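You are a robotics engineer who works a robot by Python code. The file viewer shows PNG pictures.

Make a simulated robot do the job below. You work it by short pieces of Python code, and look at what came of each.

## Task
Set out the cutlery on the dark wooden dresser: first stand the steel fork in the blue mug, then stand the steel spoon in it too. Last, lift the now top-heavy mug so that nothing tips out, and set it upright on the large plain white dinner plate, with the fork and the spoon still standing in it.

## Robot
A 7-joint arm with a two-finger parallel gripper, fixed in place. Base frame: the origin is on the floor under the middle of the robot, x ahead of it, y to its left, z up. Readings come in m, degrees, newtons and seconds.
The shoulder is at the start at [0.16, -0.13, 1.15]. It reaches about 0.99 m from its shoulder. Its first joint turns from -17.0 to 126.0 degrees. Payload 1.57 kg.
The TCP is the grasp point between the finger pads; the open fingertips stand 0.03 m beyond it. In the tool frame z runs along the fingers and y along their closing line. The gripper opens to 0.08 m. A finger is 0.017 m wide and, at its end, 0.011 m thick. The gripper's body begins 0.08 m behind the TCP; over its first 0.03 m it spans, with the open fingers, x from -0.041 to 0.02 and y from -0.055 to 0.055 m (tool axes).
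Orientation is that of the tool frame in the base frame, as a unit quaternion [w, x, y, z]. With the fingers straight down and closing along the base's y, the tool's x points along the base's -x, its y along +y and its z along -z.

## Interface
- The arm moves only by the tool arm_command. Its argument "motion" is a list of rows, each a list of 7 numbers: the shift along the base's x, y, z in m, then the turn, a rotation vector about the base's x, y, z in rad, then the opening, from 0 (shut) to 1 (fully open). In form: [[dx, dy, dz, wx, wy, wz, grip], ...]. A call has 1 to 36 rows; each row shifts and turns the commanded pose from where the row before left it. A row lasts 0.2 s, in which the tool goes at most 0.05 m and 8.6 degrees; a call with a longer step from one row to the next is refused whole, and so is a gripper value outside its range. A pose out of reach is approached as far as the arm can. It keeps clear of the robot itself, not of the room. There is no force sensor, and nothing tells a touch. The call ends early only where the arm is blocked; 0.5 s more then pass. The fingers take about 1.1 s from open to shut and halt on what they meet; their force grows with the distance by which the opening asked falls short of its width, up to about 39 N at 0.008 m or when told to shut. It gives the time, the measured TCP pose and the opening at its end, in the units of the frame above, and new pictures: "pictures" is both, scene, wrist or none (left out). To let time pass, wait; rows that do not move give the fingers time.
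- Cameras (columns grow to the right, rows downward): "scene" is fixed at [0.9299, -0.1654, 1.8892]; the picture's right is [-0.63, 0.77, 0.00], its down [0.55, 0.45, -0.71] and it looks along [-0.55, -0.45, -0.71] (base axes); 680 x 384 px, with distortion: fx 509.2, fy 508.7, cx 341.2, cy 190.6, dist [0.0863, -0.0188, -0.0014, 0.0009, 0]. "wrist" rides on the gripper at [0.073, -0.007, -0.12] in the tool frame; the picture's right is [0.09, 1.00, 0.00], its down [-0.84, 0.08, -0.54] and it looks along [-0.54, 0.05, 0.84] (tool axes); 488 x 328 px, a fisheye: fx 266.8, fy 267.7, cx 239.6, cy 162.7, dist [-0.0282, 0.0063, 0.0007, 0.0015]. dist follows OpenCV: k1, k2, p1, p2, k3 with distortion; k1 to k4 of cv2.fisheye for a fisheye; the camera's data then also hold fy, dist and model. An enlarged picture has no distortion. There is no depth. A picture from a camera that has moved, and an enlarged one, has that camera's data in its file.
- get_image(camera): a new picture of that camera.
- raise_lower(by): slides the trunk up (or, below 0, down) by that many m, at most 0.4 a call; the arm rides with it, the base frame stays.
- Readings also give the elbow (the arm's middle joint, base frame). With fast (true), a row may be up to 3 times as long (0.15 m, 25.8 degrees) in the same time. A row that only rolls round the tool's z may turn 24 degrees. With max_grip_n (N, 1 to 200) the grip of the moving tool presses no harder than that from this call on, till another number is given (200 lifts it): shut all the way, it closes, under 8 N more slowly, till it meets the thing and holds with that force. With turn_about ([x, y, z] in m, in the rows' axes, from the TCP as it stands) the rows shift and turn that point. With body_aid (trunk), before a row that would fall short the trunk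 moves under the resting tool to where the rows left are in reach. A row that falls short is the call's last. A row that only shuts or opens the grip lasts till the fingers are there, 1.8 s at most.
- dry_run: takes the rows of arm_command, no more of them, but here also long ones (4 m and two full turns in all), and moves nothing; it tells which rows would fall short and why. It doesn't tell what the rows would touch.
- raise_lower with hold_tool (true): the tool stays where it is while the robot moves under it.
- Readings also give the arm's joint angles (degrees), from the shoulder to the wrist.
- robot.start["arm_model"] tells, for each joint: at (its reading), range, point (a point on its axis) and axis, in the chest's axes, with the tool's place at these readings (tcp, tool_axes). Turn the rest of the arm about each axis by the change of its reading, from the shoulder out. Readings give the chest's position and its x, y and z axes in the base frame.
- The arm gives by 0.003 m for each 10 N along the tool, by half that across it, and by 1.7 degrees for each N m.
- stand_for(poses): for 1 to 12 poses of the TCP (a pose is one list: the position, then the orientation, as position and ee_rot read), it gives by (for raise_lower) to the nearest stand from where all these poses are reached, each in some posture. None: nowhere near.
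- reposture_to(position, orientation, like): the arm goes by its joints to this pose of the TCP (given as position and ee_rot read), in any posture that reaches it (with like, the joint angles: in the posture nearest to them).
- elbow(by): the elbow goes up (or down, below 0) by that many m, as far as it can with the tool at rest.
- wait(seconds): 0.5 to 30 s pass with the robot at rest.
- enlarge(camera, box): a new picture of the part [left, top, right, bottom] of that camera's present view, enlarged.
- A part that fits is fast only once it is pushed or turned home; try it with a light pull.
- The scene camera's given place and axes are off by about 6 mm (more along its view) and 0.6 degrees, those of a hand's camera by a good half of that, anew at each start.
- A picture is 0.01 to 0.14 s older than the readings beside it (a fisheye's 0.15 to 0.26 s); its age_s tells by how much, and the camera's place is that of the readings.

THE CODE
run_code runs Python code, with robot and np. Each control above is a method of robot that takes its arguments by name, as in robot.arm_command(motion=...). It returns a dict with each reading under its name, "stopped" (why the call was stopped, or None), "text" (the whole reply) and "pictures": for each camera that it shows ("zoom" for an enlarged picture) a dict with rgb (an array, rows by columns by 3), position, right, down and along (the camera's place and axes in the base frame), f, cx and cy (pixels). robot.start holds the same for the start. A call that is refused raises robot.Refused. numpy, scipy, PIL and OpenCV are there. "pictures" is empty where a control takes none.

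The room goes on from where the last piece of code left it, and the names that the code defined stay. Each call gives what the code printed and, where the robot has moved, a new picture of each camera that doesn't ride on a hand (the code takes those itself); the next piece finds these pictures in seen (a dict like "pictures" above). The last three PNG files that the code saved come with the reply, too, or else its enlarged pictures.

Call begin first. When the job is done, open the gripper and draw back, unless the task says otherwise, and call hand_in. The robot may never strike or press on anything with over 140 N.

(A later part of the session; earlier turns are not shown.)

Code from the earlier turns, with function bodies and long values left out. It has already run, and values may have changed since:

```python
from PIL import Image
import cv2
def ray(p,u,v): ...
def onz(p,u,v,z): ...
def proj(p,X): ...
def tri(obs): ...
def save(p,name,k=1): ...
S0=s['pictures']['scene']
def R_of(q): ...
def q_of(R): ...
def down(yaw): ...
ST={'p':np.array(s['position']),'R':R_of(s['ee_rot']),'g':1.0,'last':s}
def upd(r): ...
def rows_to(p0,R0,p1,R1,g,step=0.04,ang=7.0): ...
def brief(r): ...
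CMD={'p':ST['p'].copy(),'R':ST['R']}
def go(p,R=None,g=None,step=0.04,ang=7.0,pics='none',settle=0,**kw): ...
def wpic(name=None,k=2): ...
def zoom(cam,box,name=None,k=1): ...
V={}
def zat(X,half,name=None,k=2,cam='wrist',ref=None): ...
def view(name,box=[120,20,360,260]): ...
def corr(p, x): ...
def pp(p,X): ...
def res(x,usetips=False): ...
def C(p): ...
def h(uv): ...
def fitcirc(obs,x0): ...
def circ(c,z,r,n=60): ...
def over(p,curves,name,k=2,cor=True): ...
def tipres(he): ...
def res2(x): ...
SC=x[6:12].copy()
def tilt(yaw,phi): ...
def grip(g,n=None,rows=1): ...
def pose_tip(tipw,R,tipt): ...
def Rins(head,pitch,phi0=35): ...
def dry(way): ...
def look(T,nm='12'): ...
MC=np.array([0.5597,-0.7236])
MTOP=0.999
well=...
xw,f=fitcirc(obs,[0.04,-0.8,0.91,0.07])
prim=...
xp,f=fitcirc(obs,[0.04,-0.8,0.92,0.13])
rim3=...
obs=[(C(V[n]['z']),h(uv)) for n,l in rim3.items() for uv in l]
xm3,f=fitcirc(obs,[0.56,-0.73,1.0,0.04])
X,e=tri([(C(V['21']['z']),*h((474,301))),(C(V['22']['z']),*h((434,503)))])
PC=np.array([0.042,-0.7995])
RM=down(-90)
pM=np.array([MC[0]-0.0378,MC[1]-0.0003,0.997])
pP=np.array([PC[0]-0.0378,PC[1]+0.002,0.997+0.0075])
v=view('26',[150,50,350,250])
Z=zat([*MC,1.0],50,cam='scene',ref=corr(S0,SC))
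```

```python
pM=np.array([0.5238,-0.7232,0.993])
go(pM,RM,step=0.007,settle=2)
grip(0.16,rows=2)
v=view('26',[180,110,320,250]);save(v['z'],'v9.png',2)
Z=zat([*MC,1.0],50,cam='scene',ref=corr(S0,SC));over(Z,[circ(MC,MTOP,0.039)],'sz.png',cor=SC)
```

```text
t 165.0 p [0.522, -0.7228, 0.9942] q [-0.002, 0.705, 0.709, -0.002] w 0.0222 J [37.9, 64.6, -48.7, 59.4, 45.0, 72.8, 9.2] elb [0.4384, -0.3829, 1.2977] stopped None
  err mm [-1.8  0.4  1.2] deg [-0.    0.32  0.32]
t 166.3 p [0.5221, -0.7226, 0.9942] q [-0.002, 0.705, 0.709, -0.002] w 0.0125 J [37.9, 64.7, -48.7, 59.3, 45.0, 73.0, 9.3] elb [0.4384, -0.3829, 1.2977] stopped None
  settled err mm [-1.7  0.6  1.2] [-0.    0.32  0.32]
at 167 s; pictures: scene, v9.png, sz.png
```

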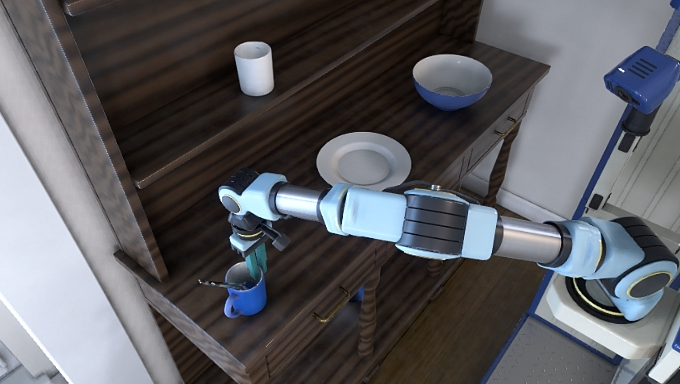

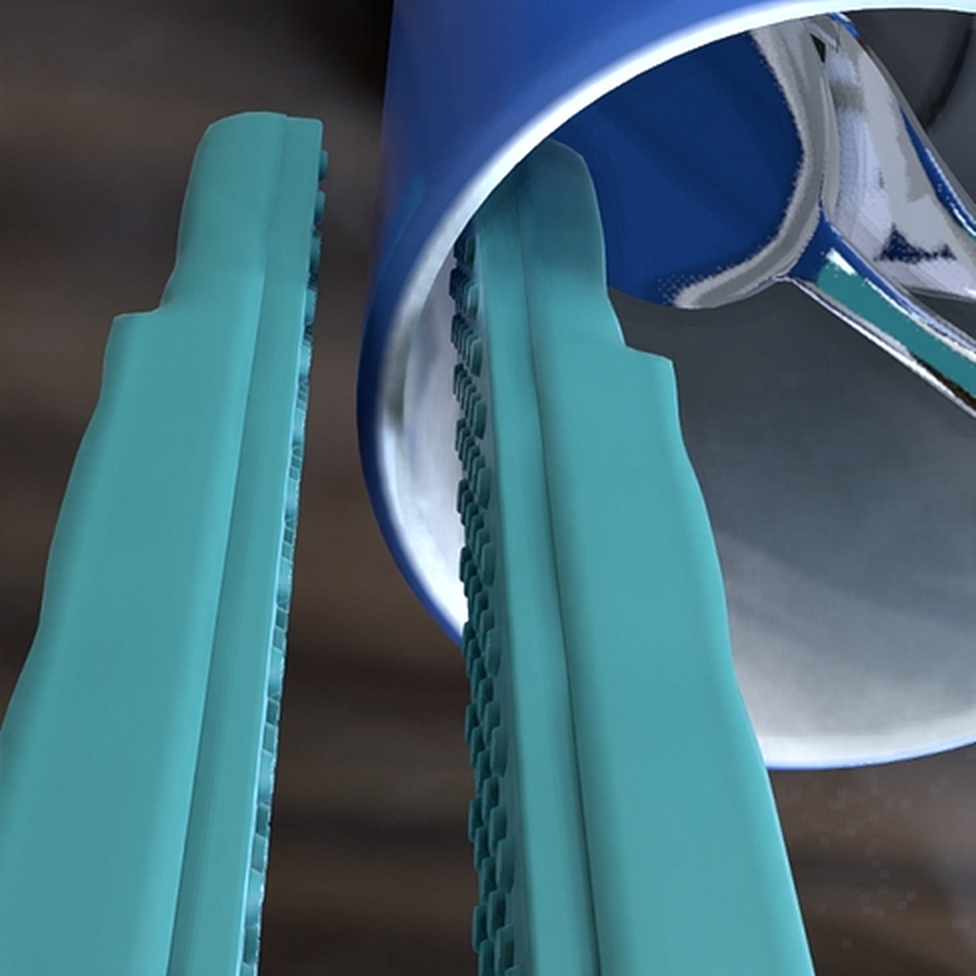

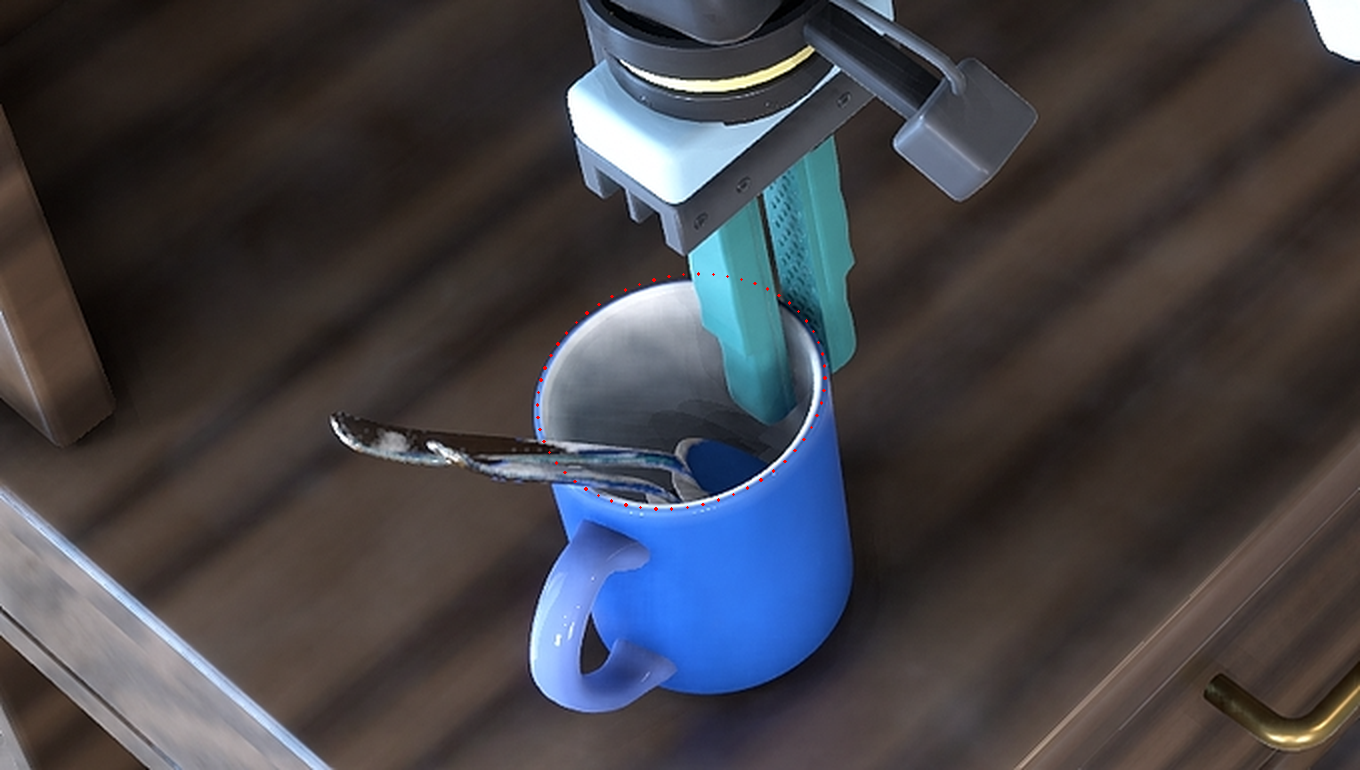

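```python
grip(0.08,rows=2)
grip(0.0,38,4)
GM=dict(p=ST['p'].copy(),R=ST['R'],c=CMD['p'].copy())
v=view('27',[180,50,380,250]);save(v['z'],'v8.png',1)
def smooth(p1,n,R1=None,**kw):
    t=np.linspace(0,1,n+1);s_=10*t**3-15*t**4+6*t**5;d=np.array(p1,float)-CMD['p']
    w=np.zeros(3) if R1 is None else (R1*CMD['R'].inv()).as_rotvec()
    rows=[[*map(float,d*k),*map(float,w*k),float(ST['g'])] for k in np.diff(s_)]
    r=robot.arm_command(motion=rows,**kw);upd(r);CMD['p']=np.array(p1,float)
    if R1 is not None: CMD['R']=R1
    brief(r);print('  err',((ST['p']-CMD['p'])*1000).round(1),np.degrees((ST['R']*CMD['R'].inv()).as_rotvec()).round(2));return r
smooth(CMD['p']+[0,0,0.012],8)
v=view('28',[180,50,380,250]);save(v['z'],'v9.png',1)
Z=zat([*MC,1.0],50,cam='scene',ref=corr(S0,SC));over(Z,[circ(MC,MTOP+0.010,0.039)],'sz.png',cor=SC)
```

```text
t 167.7 p [0.5222, -0.7225, 0.9942] q [-0.002, 0.705, 0.709, -0.002] w 0.0071 J [37.8, 64.6, -48.7, 59.4, 45.0, 72.9, 9.3] elb [0.4384, -0.3829, 1.2977] stopped None
t 168.9 p [0.5236, -0.7234, 0.9955] q [0.002, 0.705, 0.71, 0.001] w 0.0045 J [38.0, 64.4, -48.4, 59.6, 45.3, 72.7, 8.9] elb [0.4351, -0.3823, 1.3005] stopped None
  settled err mm [-0.3 -0.2  2.5] [ 0.08 -0.4   0.4 ]
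t 171.4 p [0.5232, -0.7223, 1.0066] q [-0.002, 0.705, 0.709, 0.0] w 0.0045 J [37.4, 64.3, -50.3, 59.2, 45.9, 74.4, 8.9] elb [0.4385, -0.3795, 1.3033] stopped None
  err [-0.6  0.9  1.6] [0.16 0.16 0.32]
  settled err mm [-0.6  0.9  1.2] [0.08 0.24 0.32]
at 172 s; pictures: scene, v8.png, v9.png, sz.png
```

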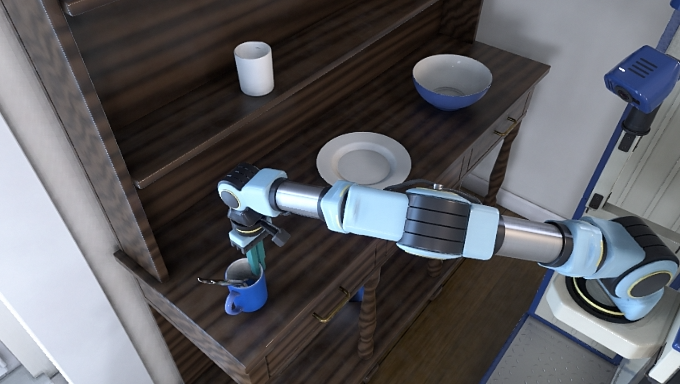

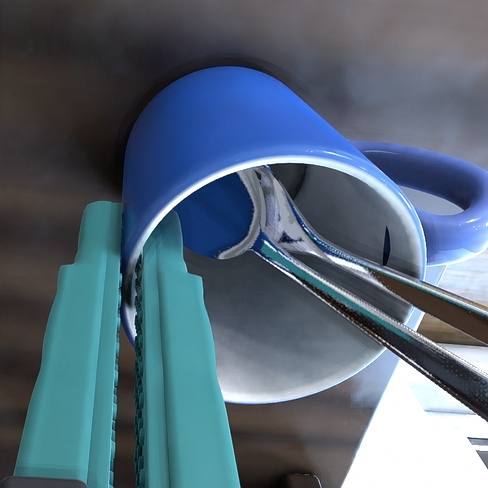

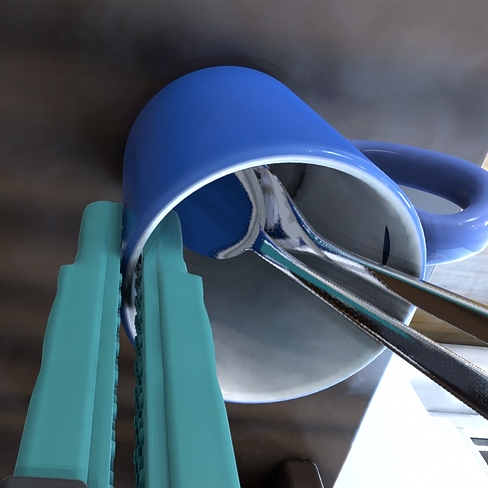

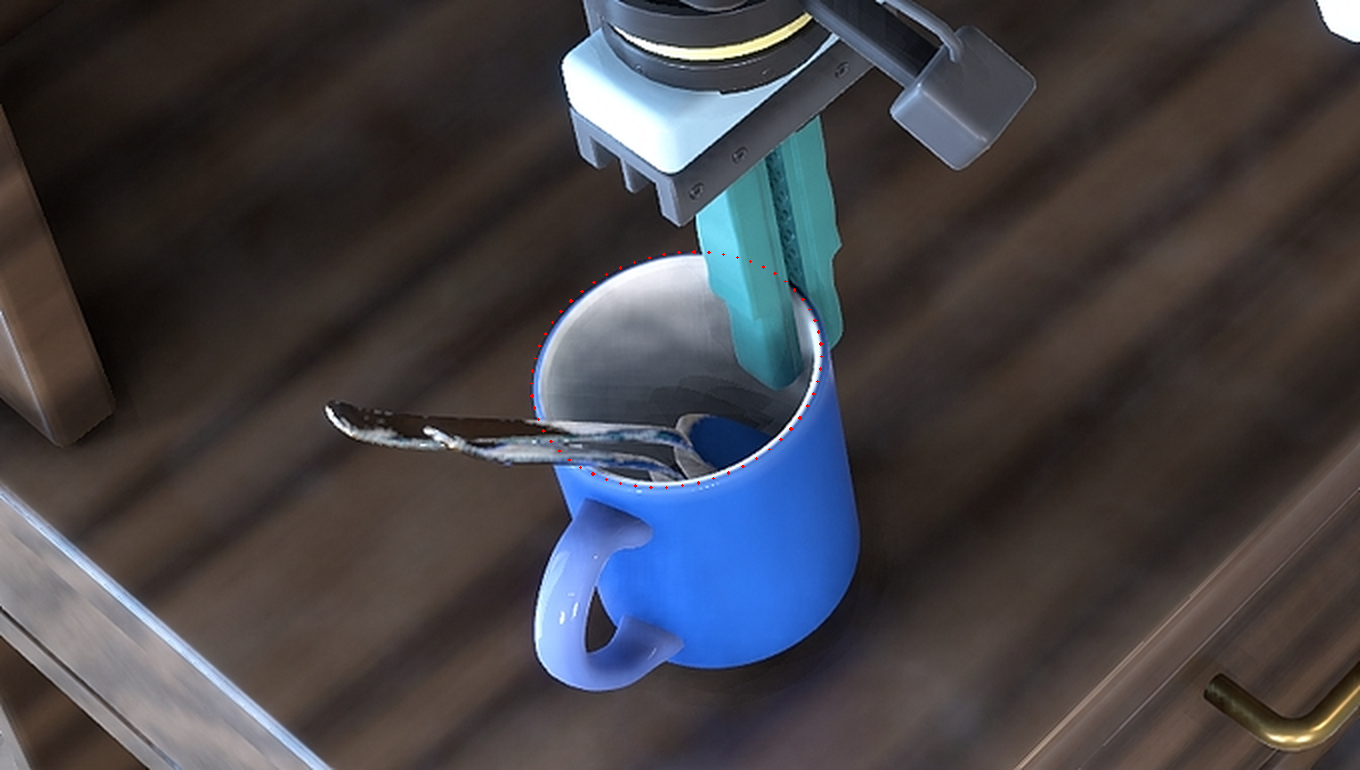

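```python
smooth(pM+[0,0,0.06],14)
pP=np.array([PC[0]-0.0378+0.0015,PC[1]+0.001,pM[2]+0.0075])
smooth([0.27,-0.745,pM[2]+0.06],26)
v=view('29',[180,50,380,250]);save(v['z'],'v8.png',1)
if ST['last']['width']>0.003:
    smooth([pP[0],pP[1],pM[2]+0.055],28)
v=view('30',[110,0,370,260]);over(v['z'],[circ(PC,0.907,0.077)],'v9.png')
Z=zat([*PC,0.98],70,'sz.png',2,cam='scene',ref=corr(S0,SC))
```

```text
t 175.0 p [0.5231, -0.7246, 1.0523] q [-0.002, 0.705, 0.709, -0.001] w 0.0045 J [38.1, 61.6, -50.8, 56.1, 43.8, 78.8, 10.5] elb [0.4293, -0.3812, 1.3225] stopped None
  err [-0.7 -1.4 -0.7] [0.08 0.24 0.32]
t 180.2 p [0.2689, -0.7467, 1.053] q [-0.002, 0.705, 0.709, -0.001] w 0.0045 J [51.1, 52.3, -52.3, 78.5, 41.7, 69.4, -17.3] elb [0.3455, -0.4099, 1.3781] stopped None
  err [-1.1 -1.7  0. ] [0.08 0.24 0.32]
  settled err mm [-0.9 -1.7  0.1] [0.08 0.24 0.32]
t 186.6 p [0.0047, -0.799, 1.0485] q [-0.002, 0.705, 0.709, 0.0] w 0.0045 J [81.8, 59.9, -49.3, 59.6, 42.2, 76.5, -34.5] elb [0.1831, -0.4916, 1.3298] stopped None
  err [-1.  -0.5  0.5] [0.16 0.16 0.32]
  settled err mm [-0.9 -0.4  0.4] [0.16 0.16 0.32]
at 187 s; pictures: scene, v8.png, v9.png, sz.png
```

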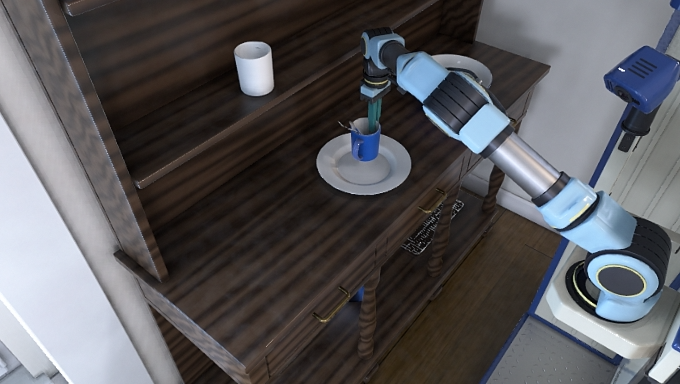

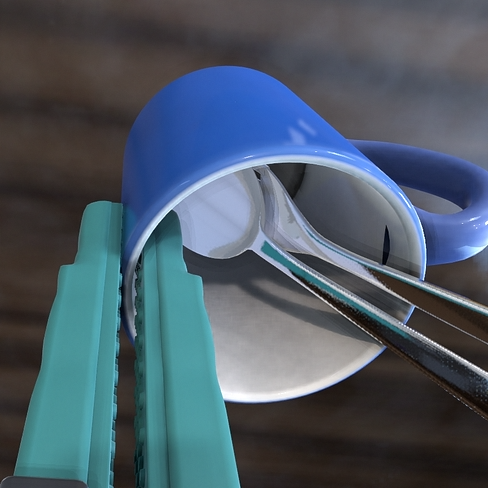

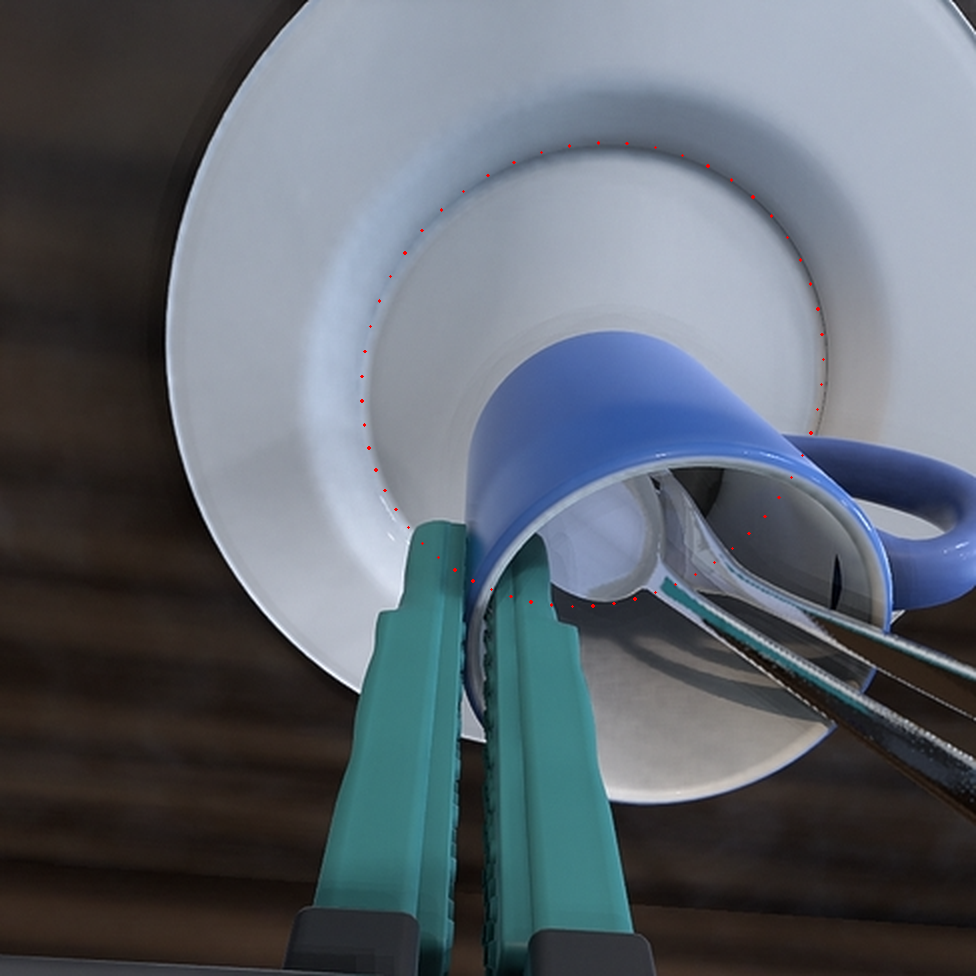

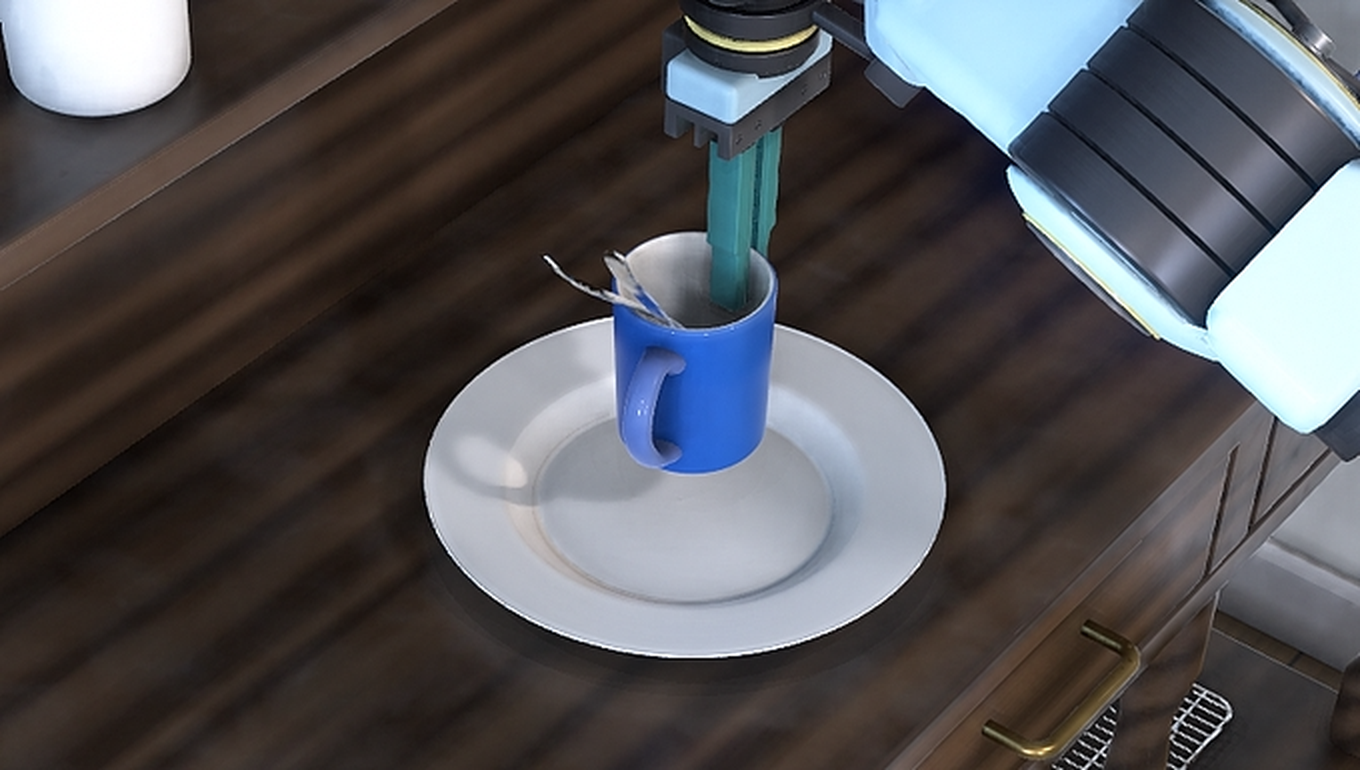

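```python
smooth([pP[0],pP[1],1.010],16)
for z in (1.007,1.005,1.0035,1.002,1.0005,0.999,0.9975,0.996):
    r=robot.arm_command(motion=[[0,0,float(z-CMD['p'][2]),0,0,0,0.0]]+[[0]*7]*2);upd(r);CMD['p'][2]=z
    e=(ST['p']-CMD['p'])*1000;ea=np.degrees((ST['R']*CMD['R'].inv()).as_rotvec())
    print(z,e.round(1),ea.round(2),r['width'],r['stopped'])
    if ea[1]<-0.25 or e[2]>2.2: break
v=view('31',[110,0,370,260]);over(v['z'],[circ(PC,0.907,0.077)],'v9.png')
Z=zat([*PC,0.96],45,'sz.png',2,cam='scene',ref=corr(S0,SC))
```

```text
t 190.8 p [0.0052, -0.7998, 1.0103] q [-0.002, 0.705, 0.709, -0.001] w 0.0045 J [81.1, 62.5, -49.8, 61.9, 44.8, 73.2, -36.1] elb [0.186, -0.4978, 1.3135] stopped None
  err [-0.5 -1.3  0.3] [0.08 0.24 0.32]
1.007 [ 0.3 -1.3  1. ] [0.16 0.16 0.32] 0.0045 None
1.005 [-1.2 -1.4  1.9] [0.16 0.16 0.32] 0.0045 None
1.0035 [ 0.5 -0.2  1. ] [0.16 0.16 0.32] 0.0045 None
1.002 [-0.9 -0.8  1.5] [0.16 0.16 0.32] 0.0045 None
1.0005 [-1.4 -1.3  0.8] [0.16 0.16 0.32] 0.0045 None
0.999 [-1.6 -0.7  2.3] [0.16 0.16 0.57] 0.0045 None
  settled err mm [-1.6 -0.8  2.3] [0.16 0.16 0.57]
at 196 s; pictures: scene, v9.png, sz.png
```

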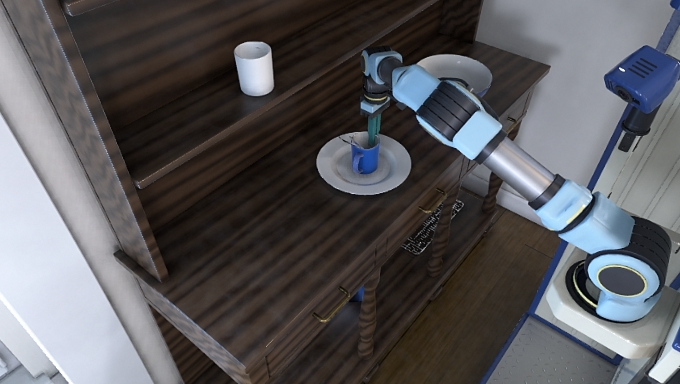

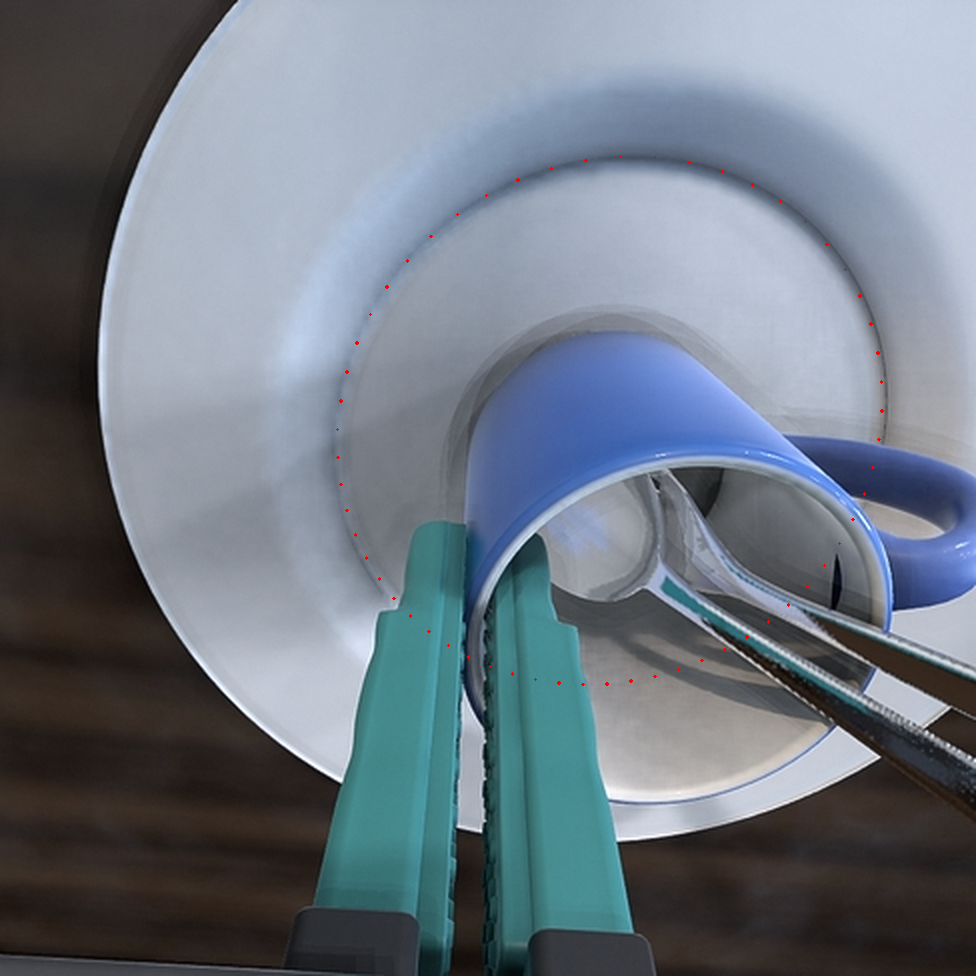

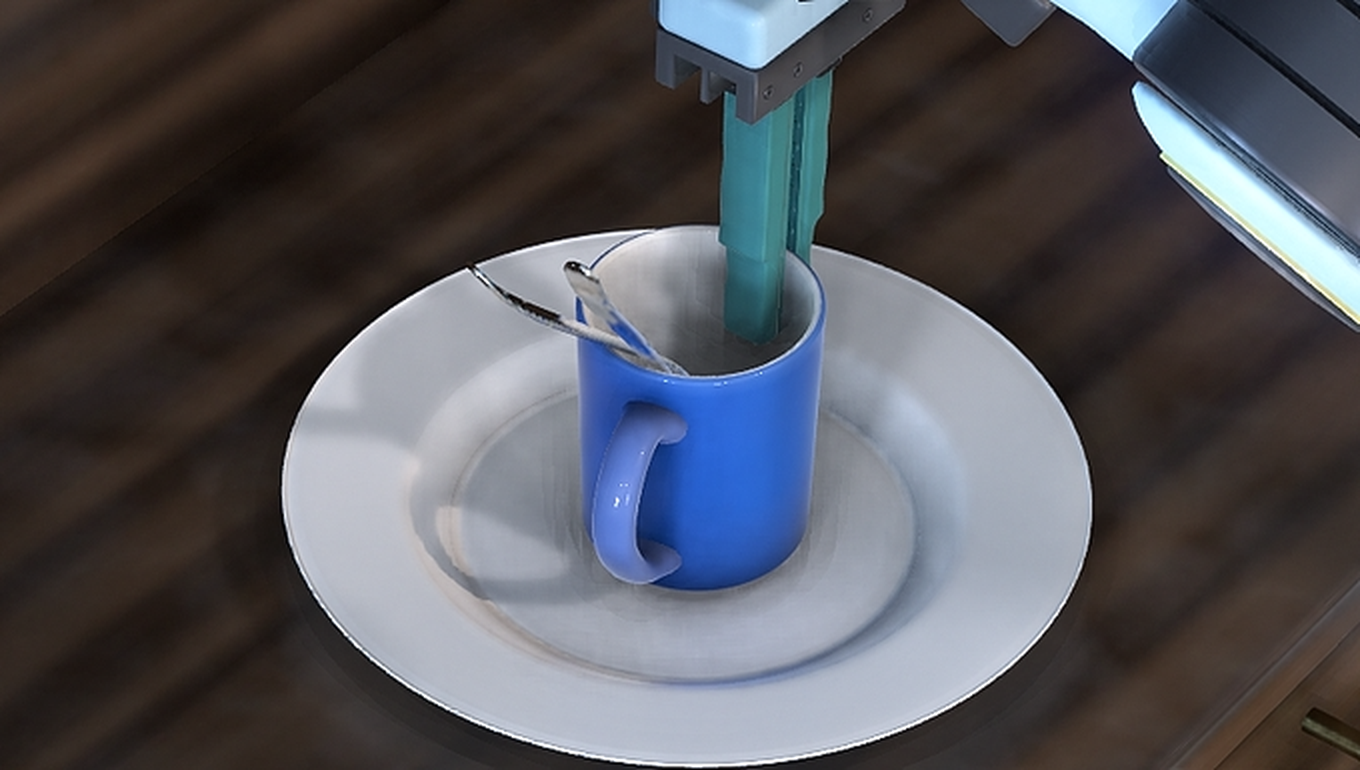

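```python
for z in (0.9975,0.996,0.9945):
    r=robot.arm_command(motion=[[0,0,float(z-CMD['p'][2]),0,0,0,0.0]]+[[0]*7]*2);upd(r);CMD['p'][2]=z
    e=(ST['p']-CMD['p'])*1000;ea=np.degrees((ST['R']*CMD['R'].inv()).as_rotvec())
    print(z,ST['p'],e.round(1),ea.round(2),r['width'],r['stopped'])
    if ea[1]<-0.25 or e[2]>3.0: break
Z=zat([*PC,0.96],45,'sz.png',2,cam='scene',ref=corr(S0,SC))
```

```text
0.9975 [ 0.0038 -0.7992  1.001 ] [-1.9 -0.7  3.5] [ 0.24 -0.24  0.49] 0.0045 None
at 197 s; pictures: scene, sz.png
```

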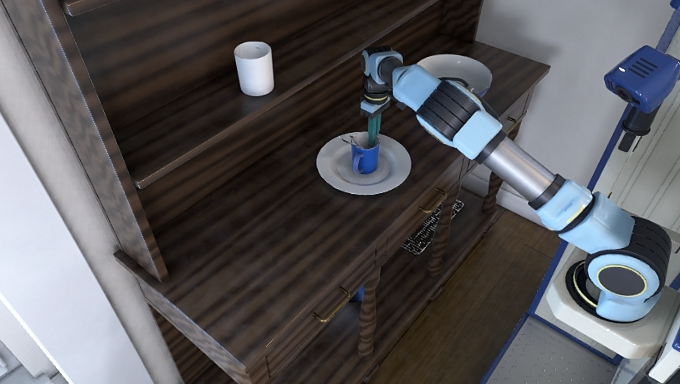

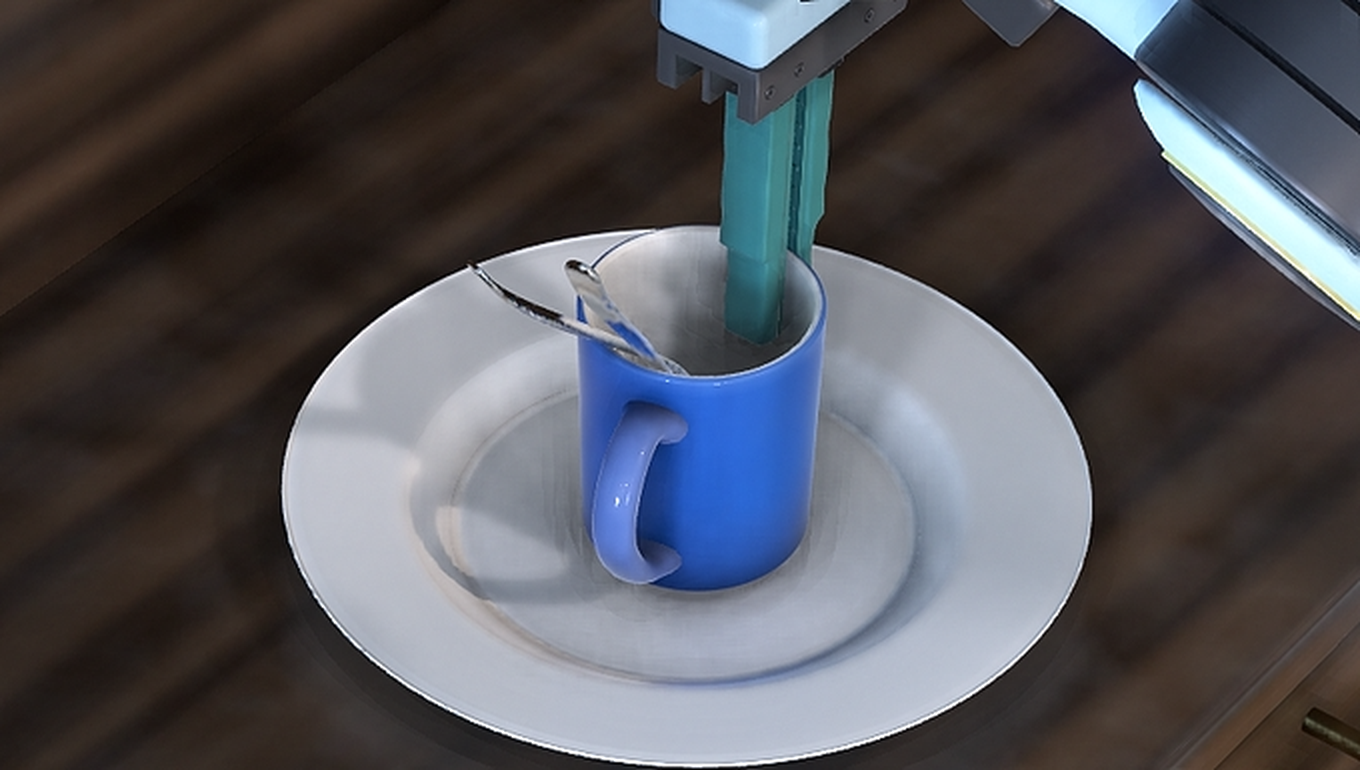

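```python
grip(0.11,rows=3);grip(0.25,rows=3)
smooth(CMD['p']+[-0.001,0,0.07],16)
go(CMD['p']+[0.0,0.06,0.07],step=0.02)
go([0.05,-0.745,1.18],down(-90),g=1.0,step=0.02,settle=5)
v=view('32',[150,10,350,210]);save(v['z'],'v8.png',2)
go([0.10,-0.62,1.15],down(-90),step=0.02)
v=view('33',[140,90,320,270]);save(v['z'],'v9.png',2)
Z=zat([*PC,0.97],45,'sz.png',2,cam='scene',ref=corr(S0,SC))
```

```text
t 197.5 p [0.0047, -0.7983, 0.9998] q [-0.006, 0.705, 0.71, 0.0] w 0.0083 J [81.0, 63.2, -49.3, 62.5, 44.8, 71.9, -36.3] elb [0.1868, -0.5018, 1.3077] stopped None
t 198.5 p [0.0047, -0.7982, 0.9998] q [-0.003, 0.704, 0.71, -0.002] w 0.0204 J [81.0, 63.1, -49.1, 62.8, 44.9, 71.7, -36.5] elb [0.188, -0.5022, 1.3078] stopped None
t 201.8 p [0.0028, -0.7998, 1.0687] q [-0.003, 0.704, 0.71, -0.002] w 0.0204 J [82.1, 59.0, -50.0, 58.2, 41.7, 78.5, -34.1] elb [0.1796, -0.491, 1.3375] stopped None
  err [-1.9 -1.3  1.2] [0.08 0.41 0.49]
t 203.3 p [0.0031, -0.7392, 1.1385] q [-0.003, 0.704, 0.71, -0.002] w 0.0204 J [76.1, 48.1, -54.6, 71.1, 37.9, 78.8, -38.4] elb [0.2046, -0.443, 1.4023] stopped None
  err mm [-1.6 -0.7  1. ] deg [0.08 0.41 0.49]
t 205.1 p [0.0496, -0.7447, 1.1812] q [-0.003, 0.704, 0.71, -0.002] w 0.0796 J [72.4, 45.7, -55.2, 67.6, 35.9, 83.5, -32.7] elb [0.2208, -0.4283, 1.4166] stopped None
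  err mm [-0.4  0.3  1.2] deg [0.08 0.41 0.49]
  settled err mm [-0.4  0.3  1.2] [0.08 0.41 0.49]
t 207.6 p [0.1002, -0.62, 1.1506] q [-0.003, 0.704, 0.71, -0.003] w 0.0796 J [50.5, 30.9, -63.8, 101.6, 29.9, 66.5, -34.0] elb [0.2758, -0.3278, 1.4869] stopped None
  err mm [0.2 0.  0.6] deg [-0.    0.49  0.49]
  settled err mm [ 0.9 -0.4  2.8] [0.16 0.32 0.49]
at 208 s; pictures: scene, v8.png, v9.png, sz.png
```

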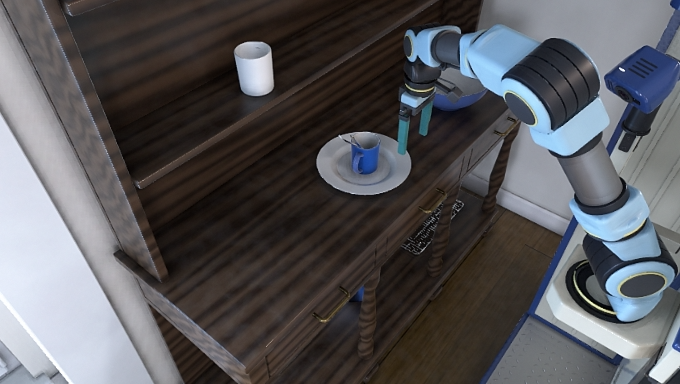

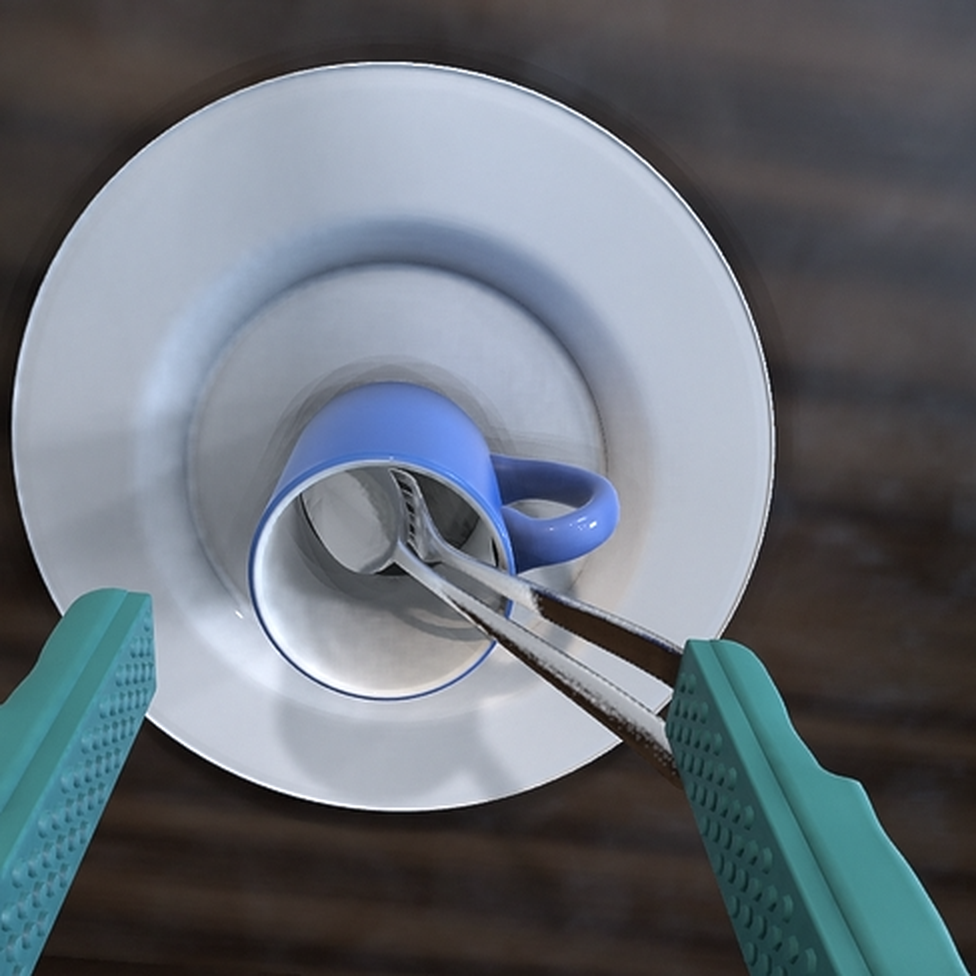

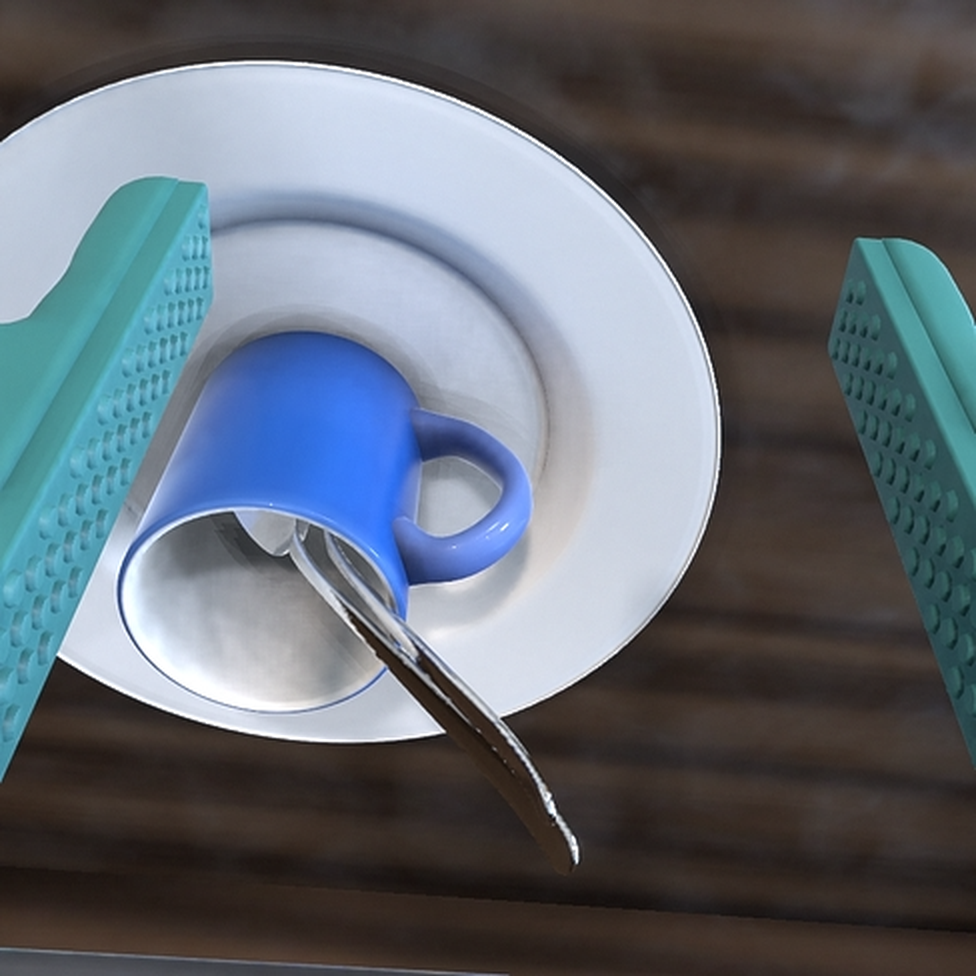

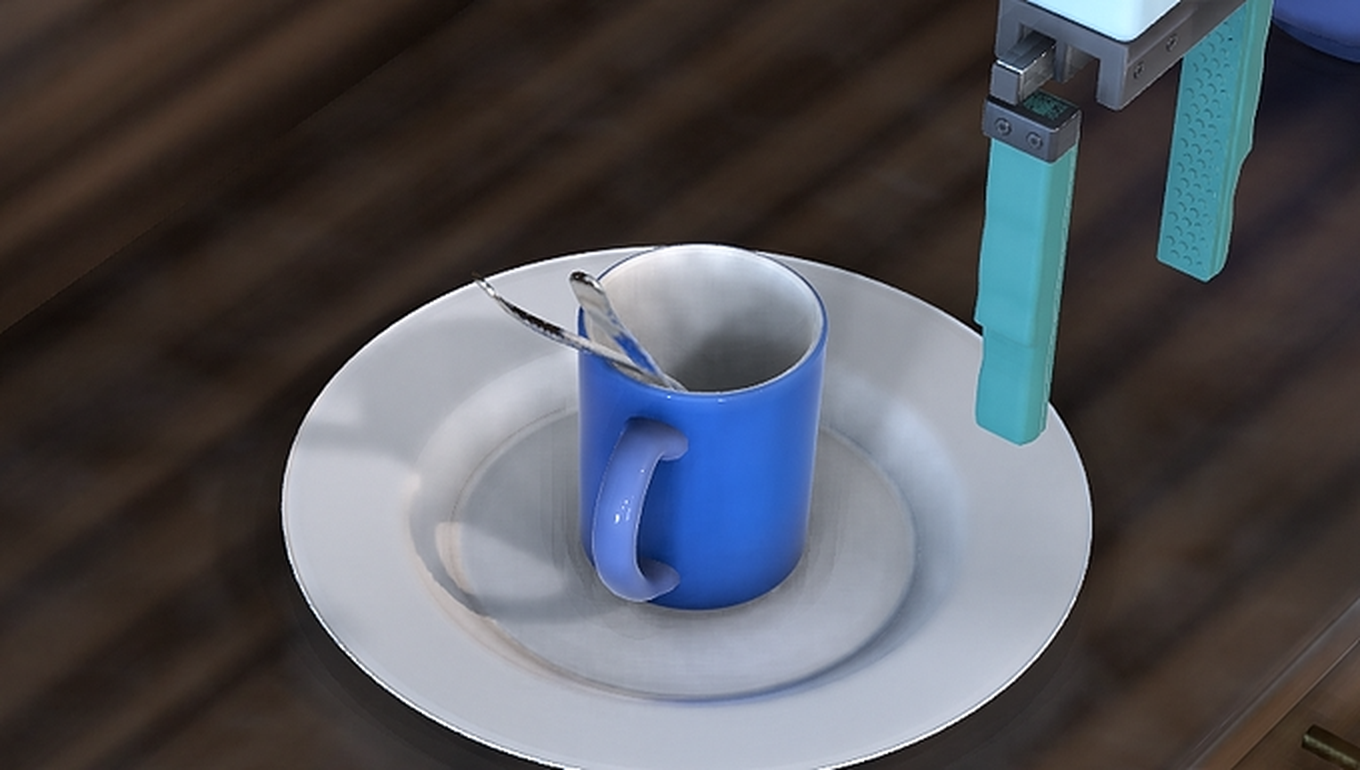

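```python
go([0.45,-0.42,1.22],down(-60),step=0.035)
Za=zat([*PC,0.97],45,cam='scene',ref=corr(S0,SC))
go([0.68,-0.10,1.227],down(-10),step=0.035)
r=robot.wait(seconds=8)
Zb=zat([*PC,0.97],45,'sz.png',2,cam='scene',ref=corr(S0,SC))
d=np.abs(cv2.GaussianBlur(Za['rgb'],(5,5),0).astype(int)-cv2.GaussianBlur(Zb['rgb'],(5,5),0).astype(int)).max(2);print('changed px',(d>40).sum())
S1=robot.get_image(camera='scene')['pictures']['scene']
Image.fromarray(((S0['rgb'].astype(int)+S1['rgb'])//2).astype(np.uint8)).resize((1360,768),Image.LANCZOS).save('blend.png')
```

```text
t 211.6 p [0.4475, -0.4218, 1.2207] q [-0.004, 0.498, 0.867, 0.0] w 0.0796 J [-1.7, 6.1, -50.9, 108.8, 5.0, 67.8, 8.8] elb [0.2311, -0.1581, 1.5497] stopped None
  err mm [-2.5 -1.8  0.7] deg [0.23 0.4  0.25]
t 214.5 p [0.6786, -0.0989, 1.2268] q [-0.001, 0.083, 0.997, -0.002] w 0.0796 J [-2.8, 18.5, 1.0, 88.2, -0.6, 73.3, 13.4] elb [0.3255, -0.1194, 1.5189] stopped None
  err mm [-1.4  1.1 -0.2] deg [-0.22  0.13  0.48]
changed px 52945
at 222 s; pictures: scene, sz.png, blend.png
```

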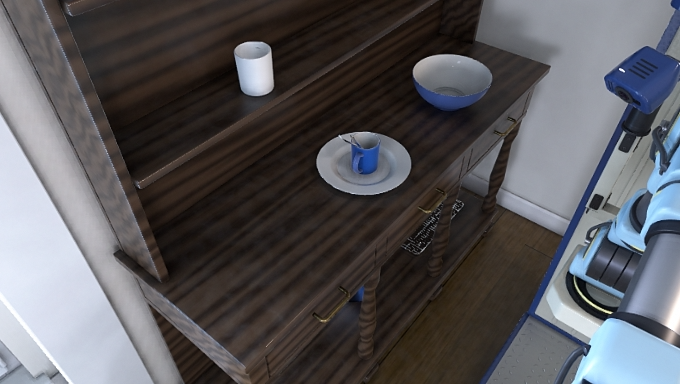

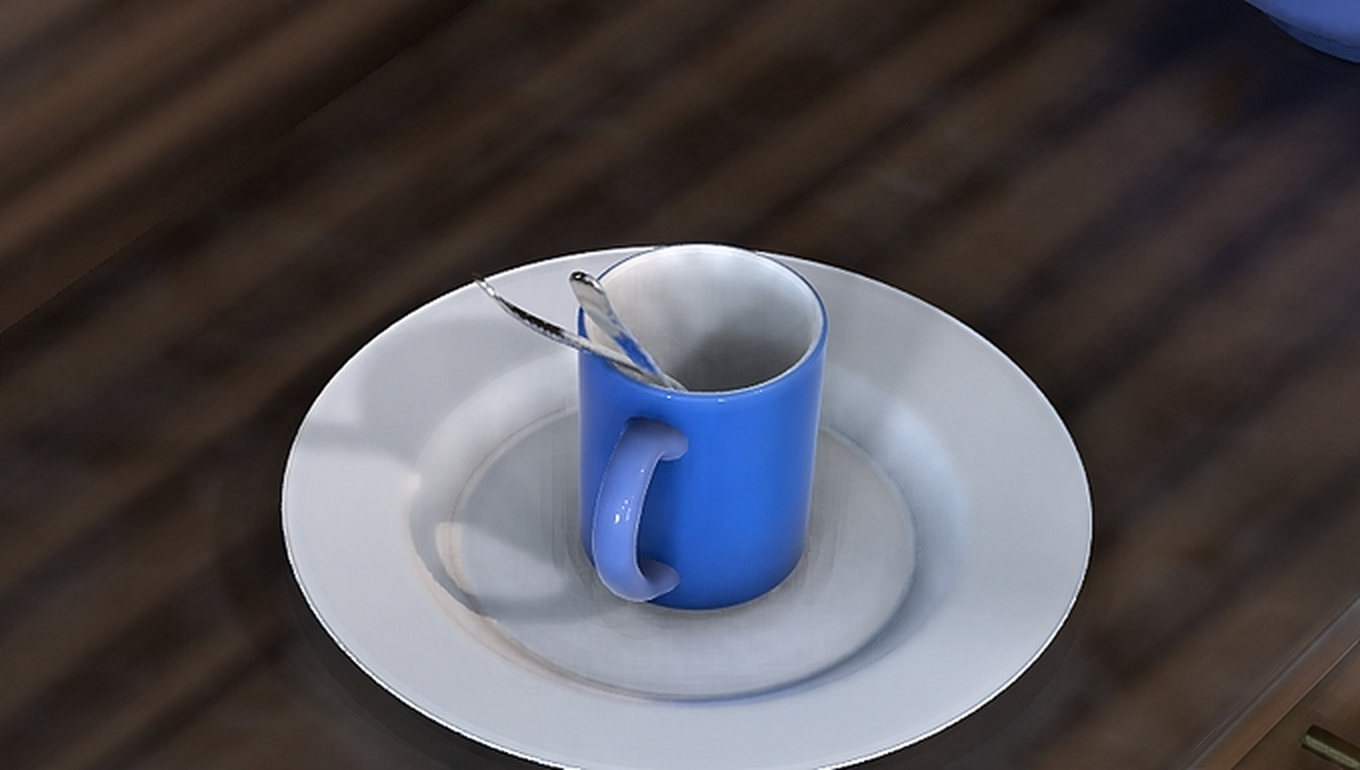

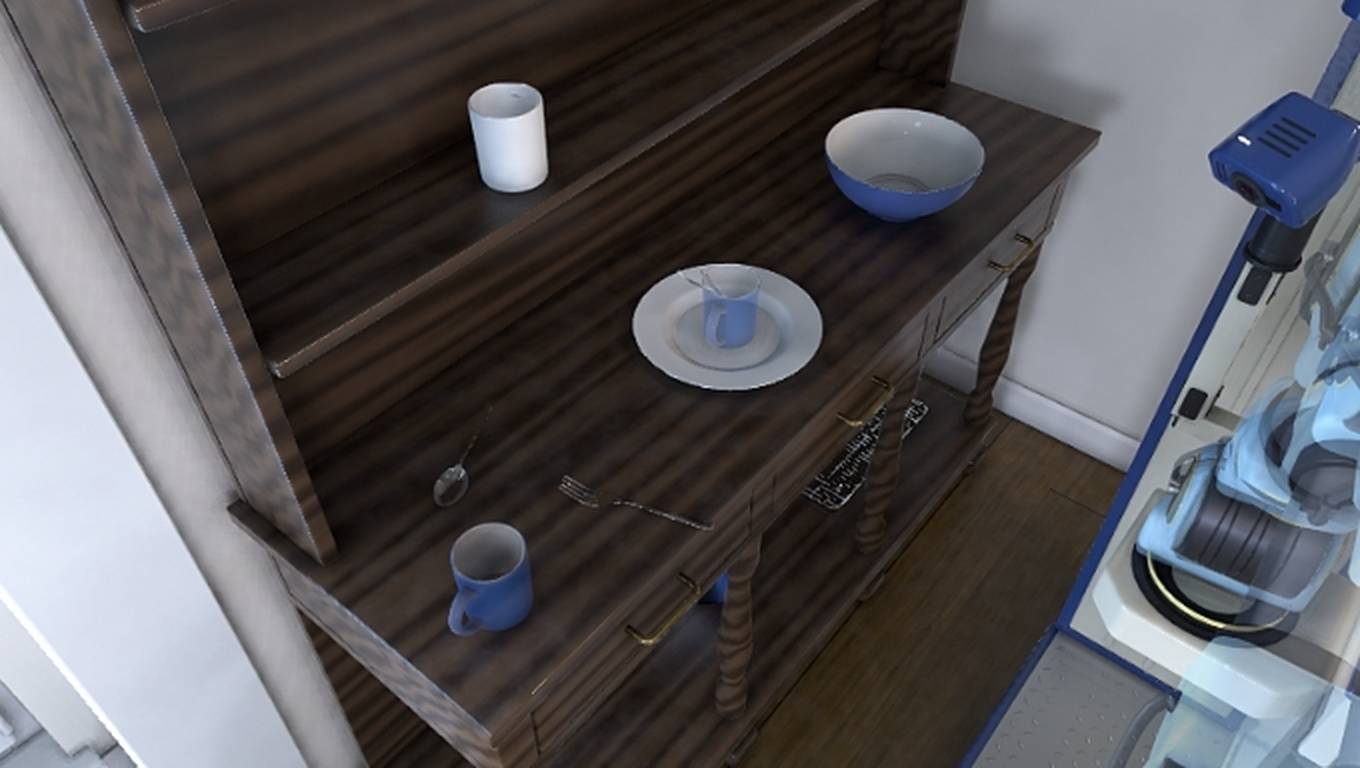

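Request:
hand_in()

```text
Handed in.
```

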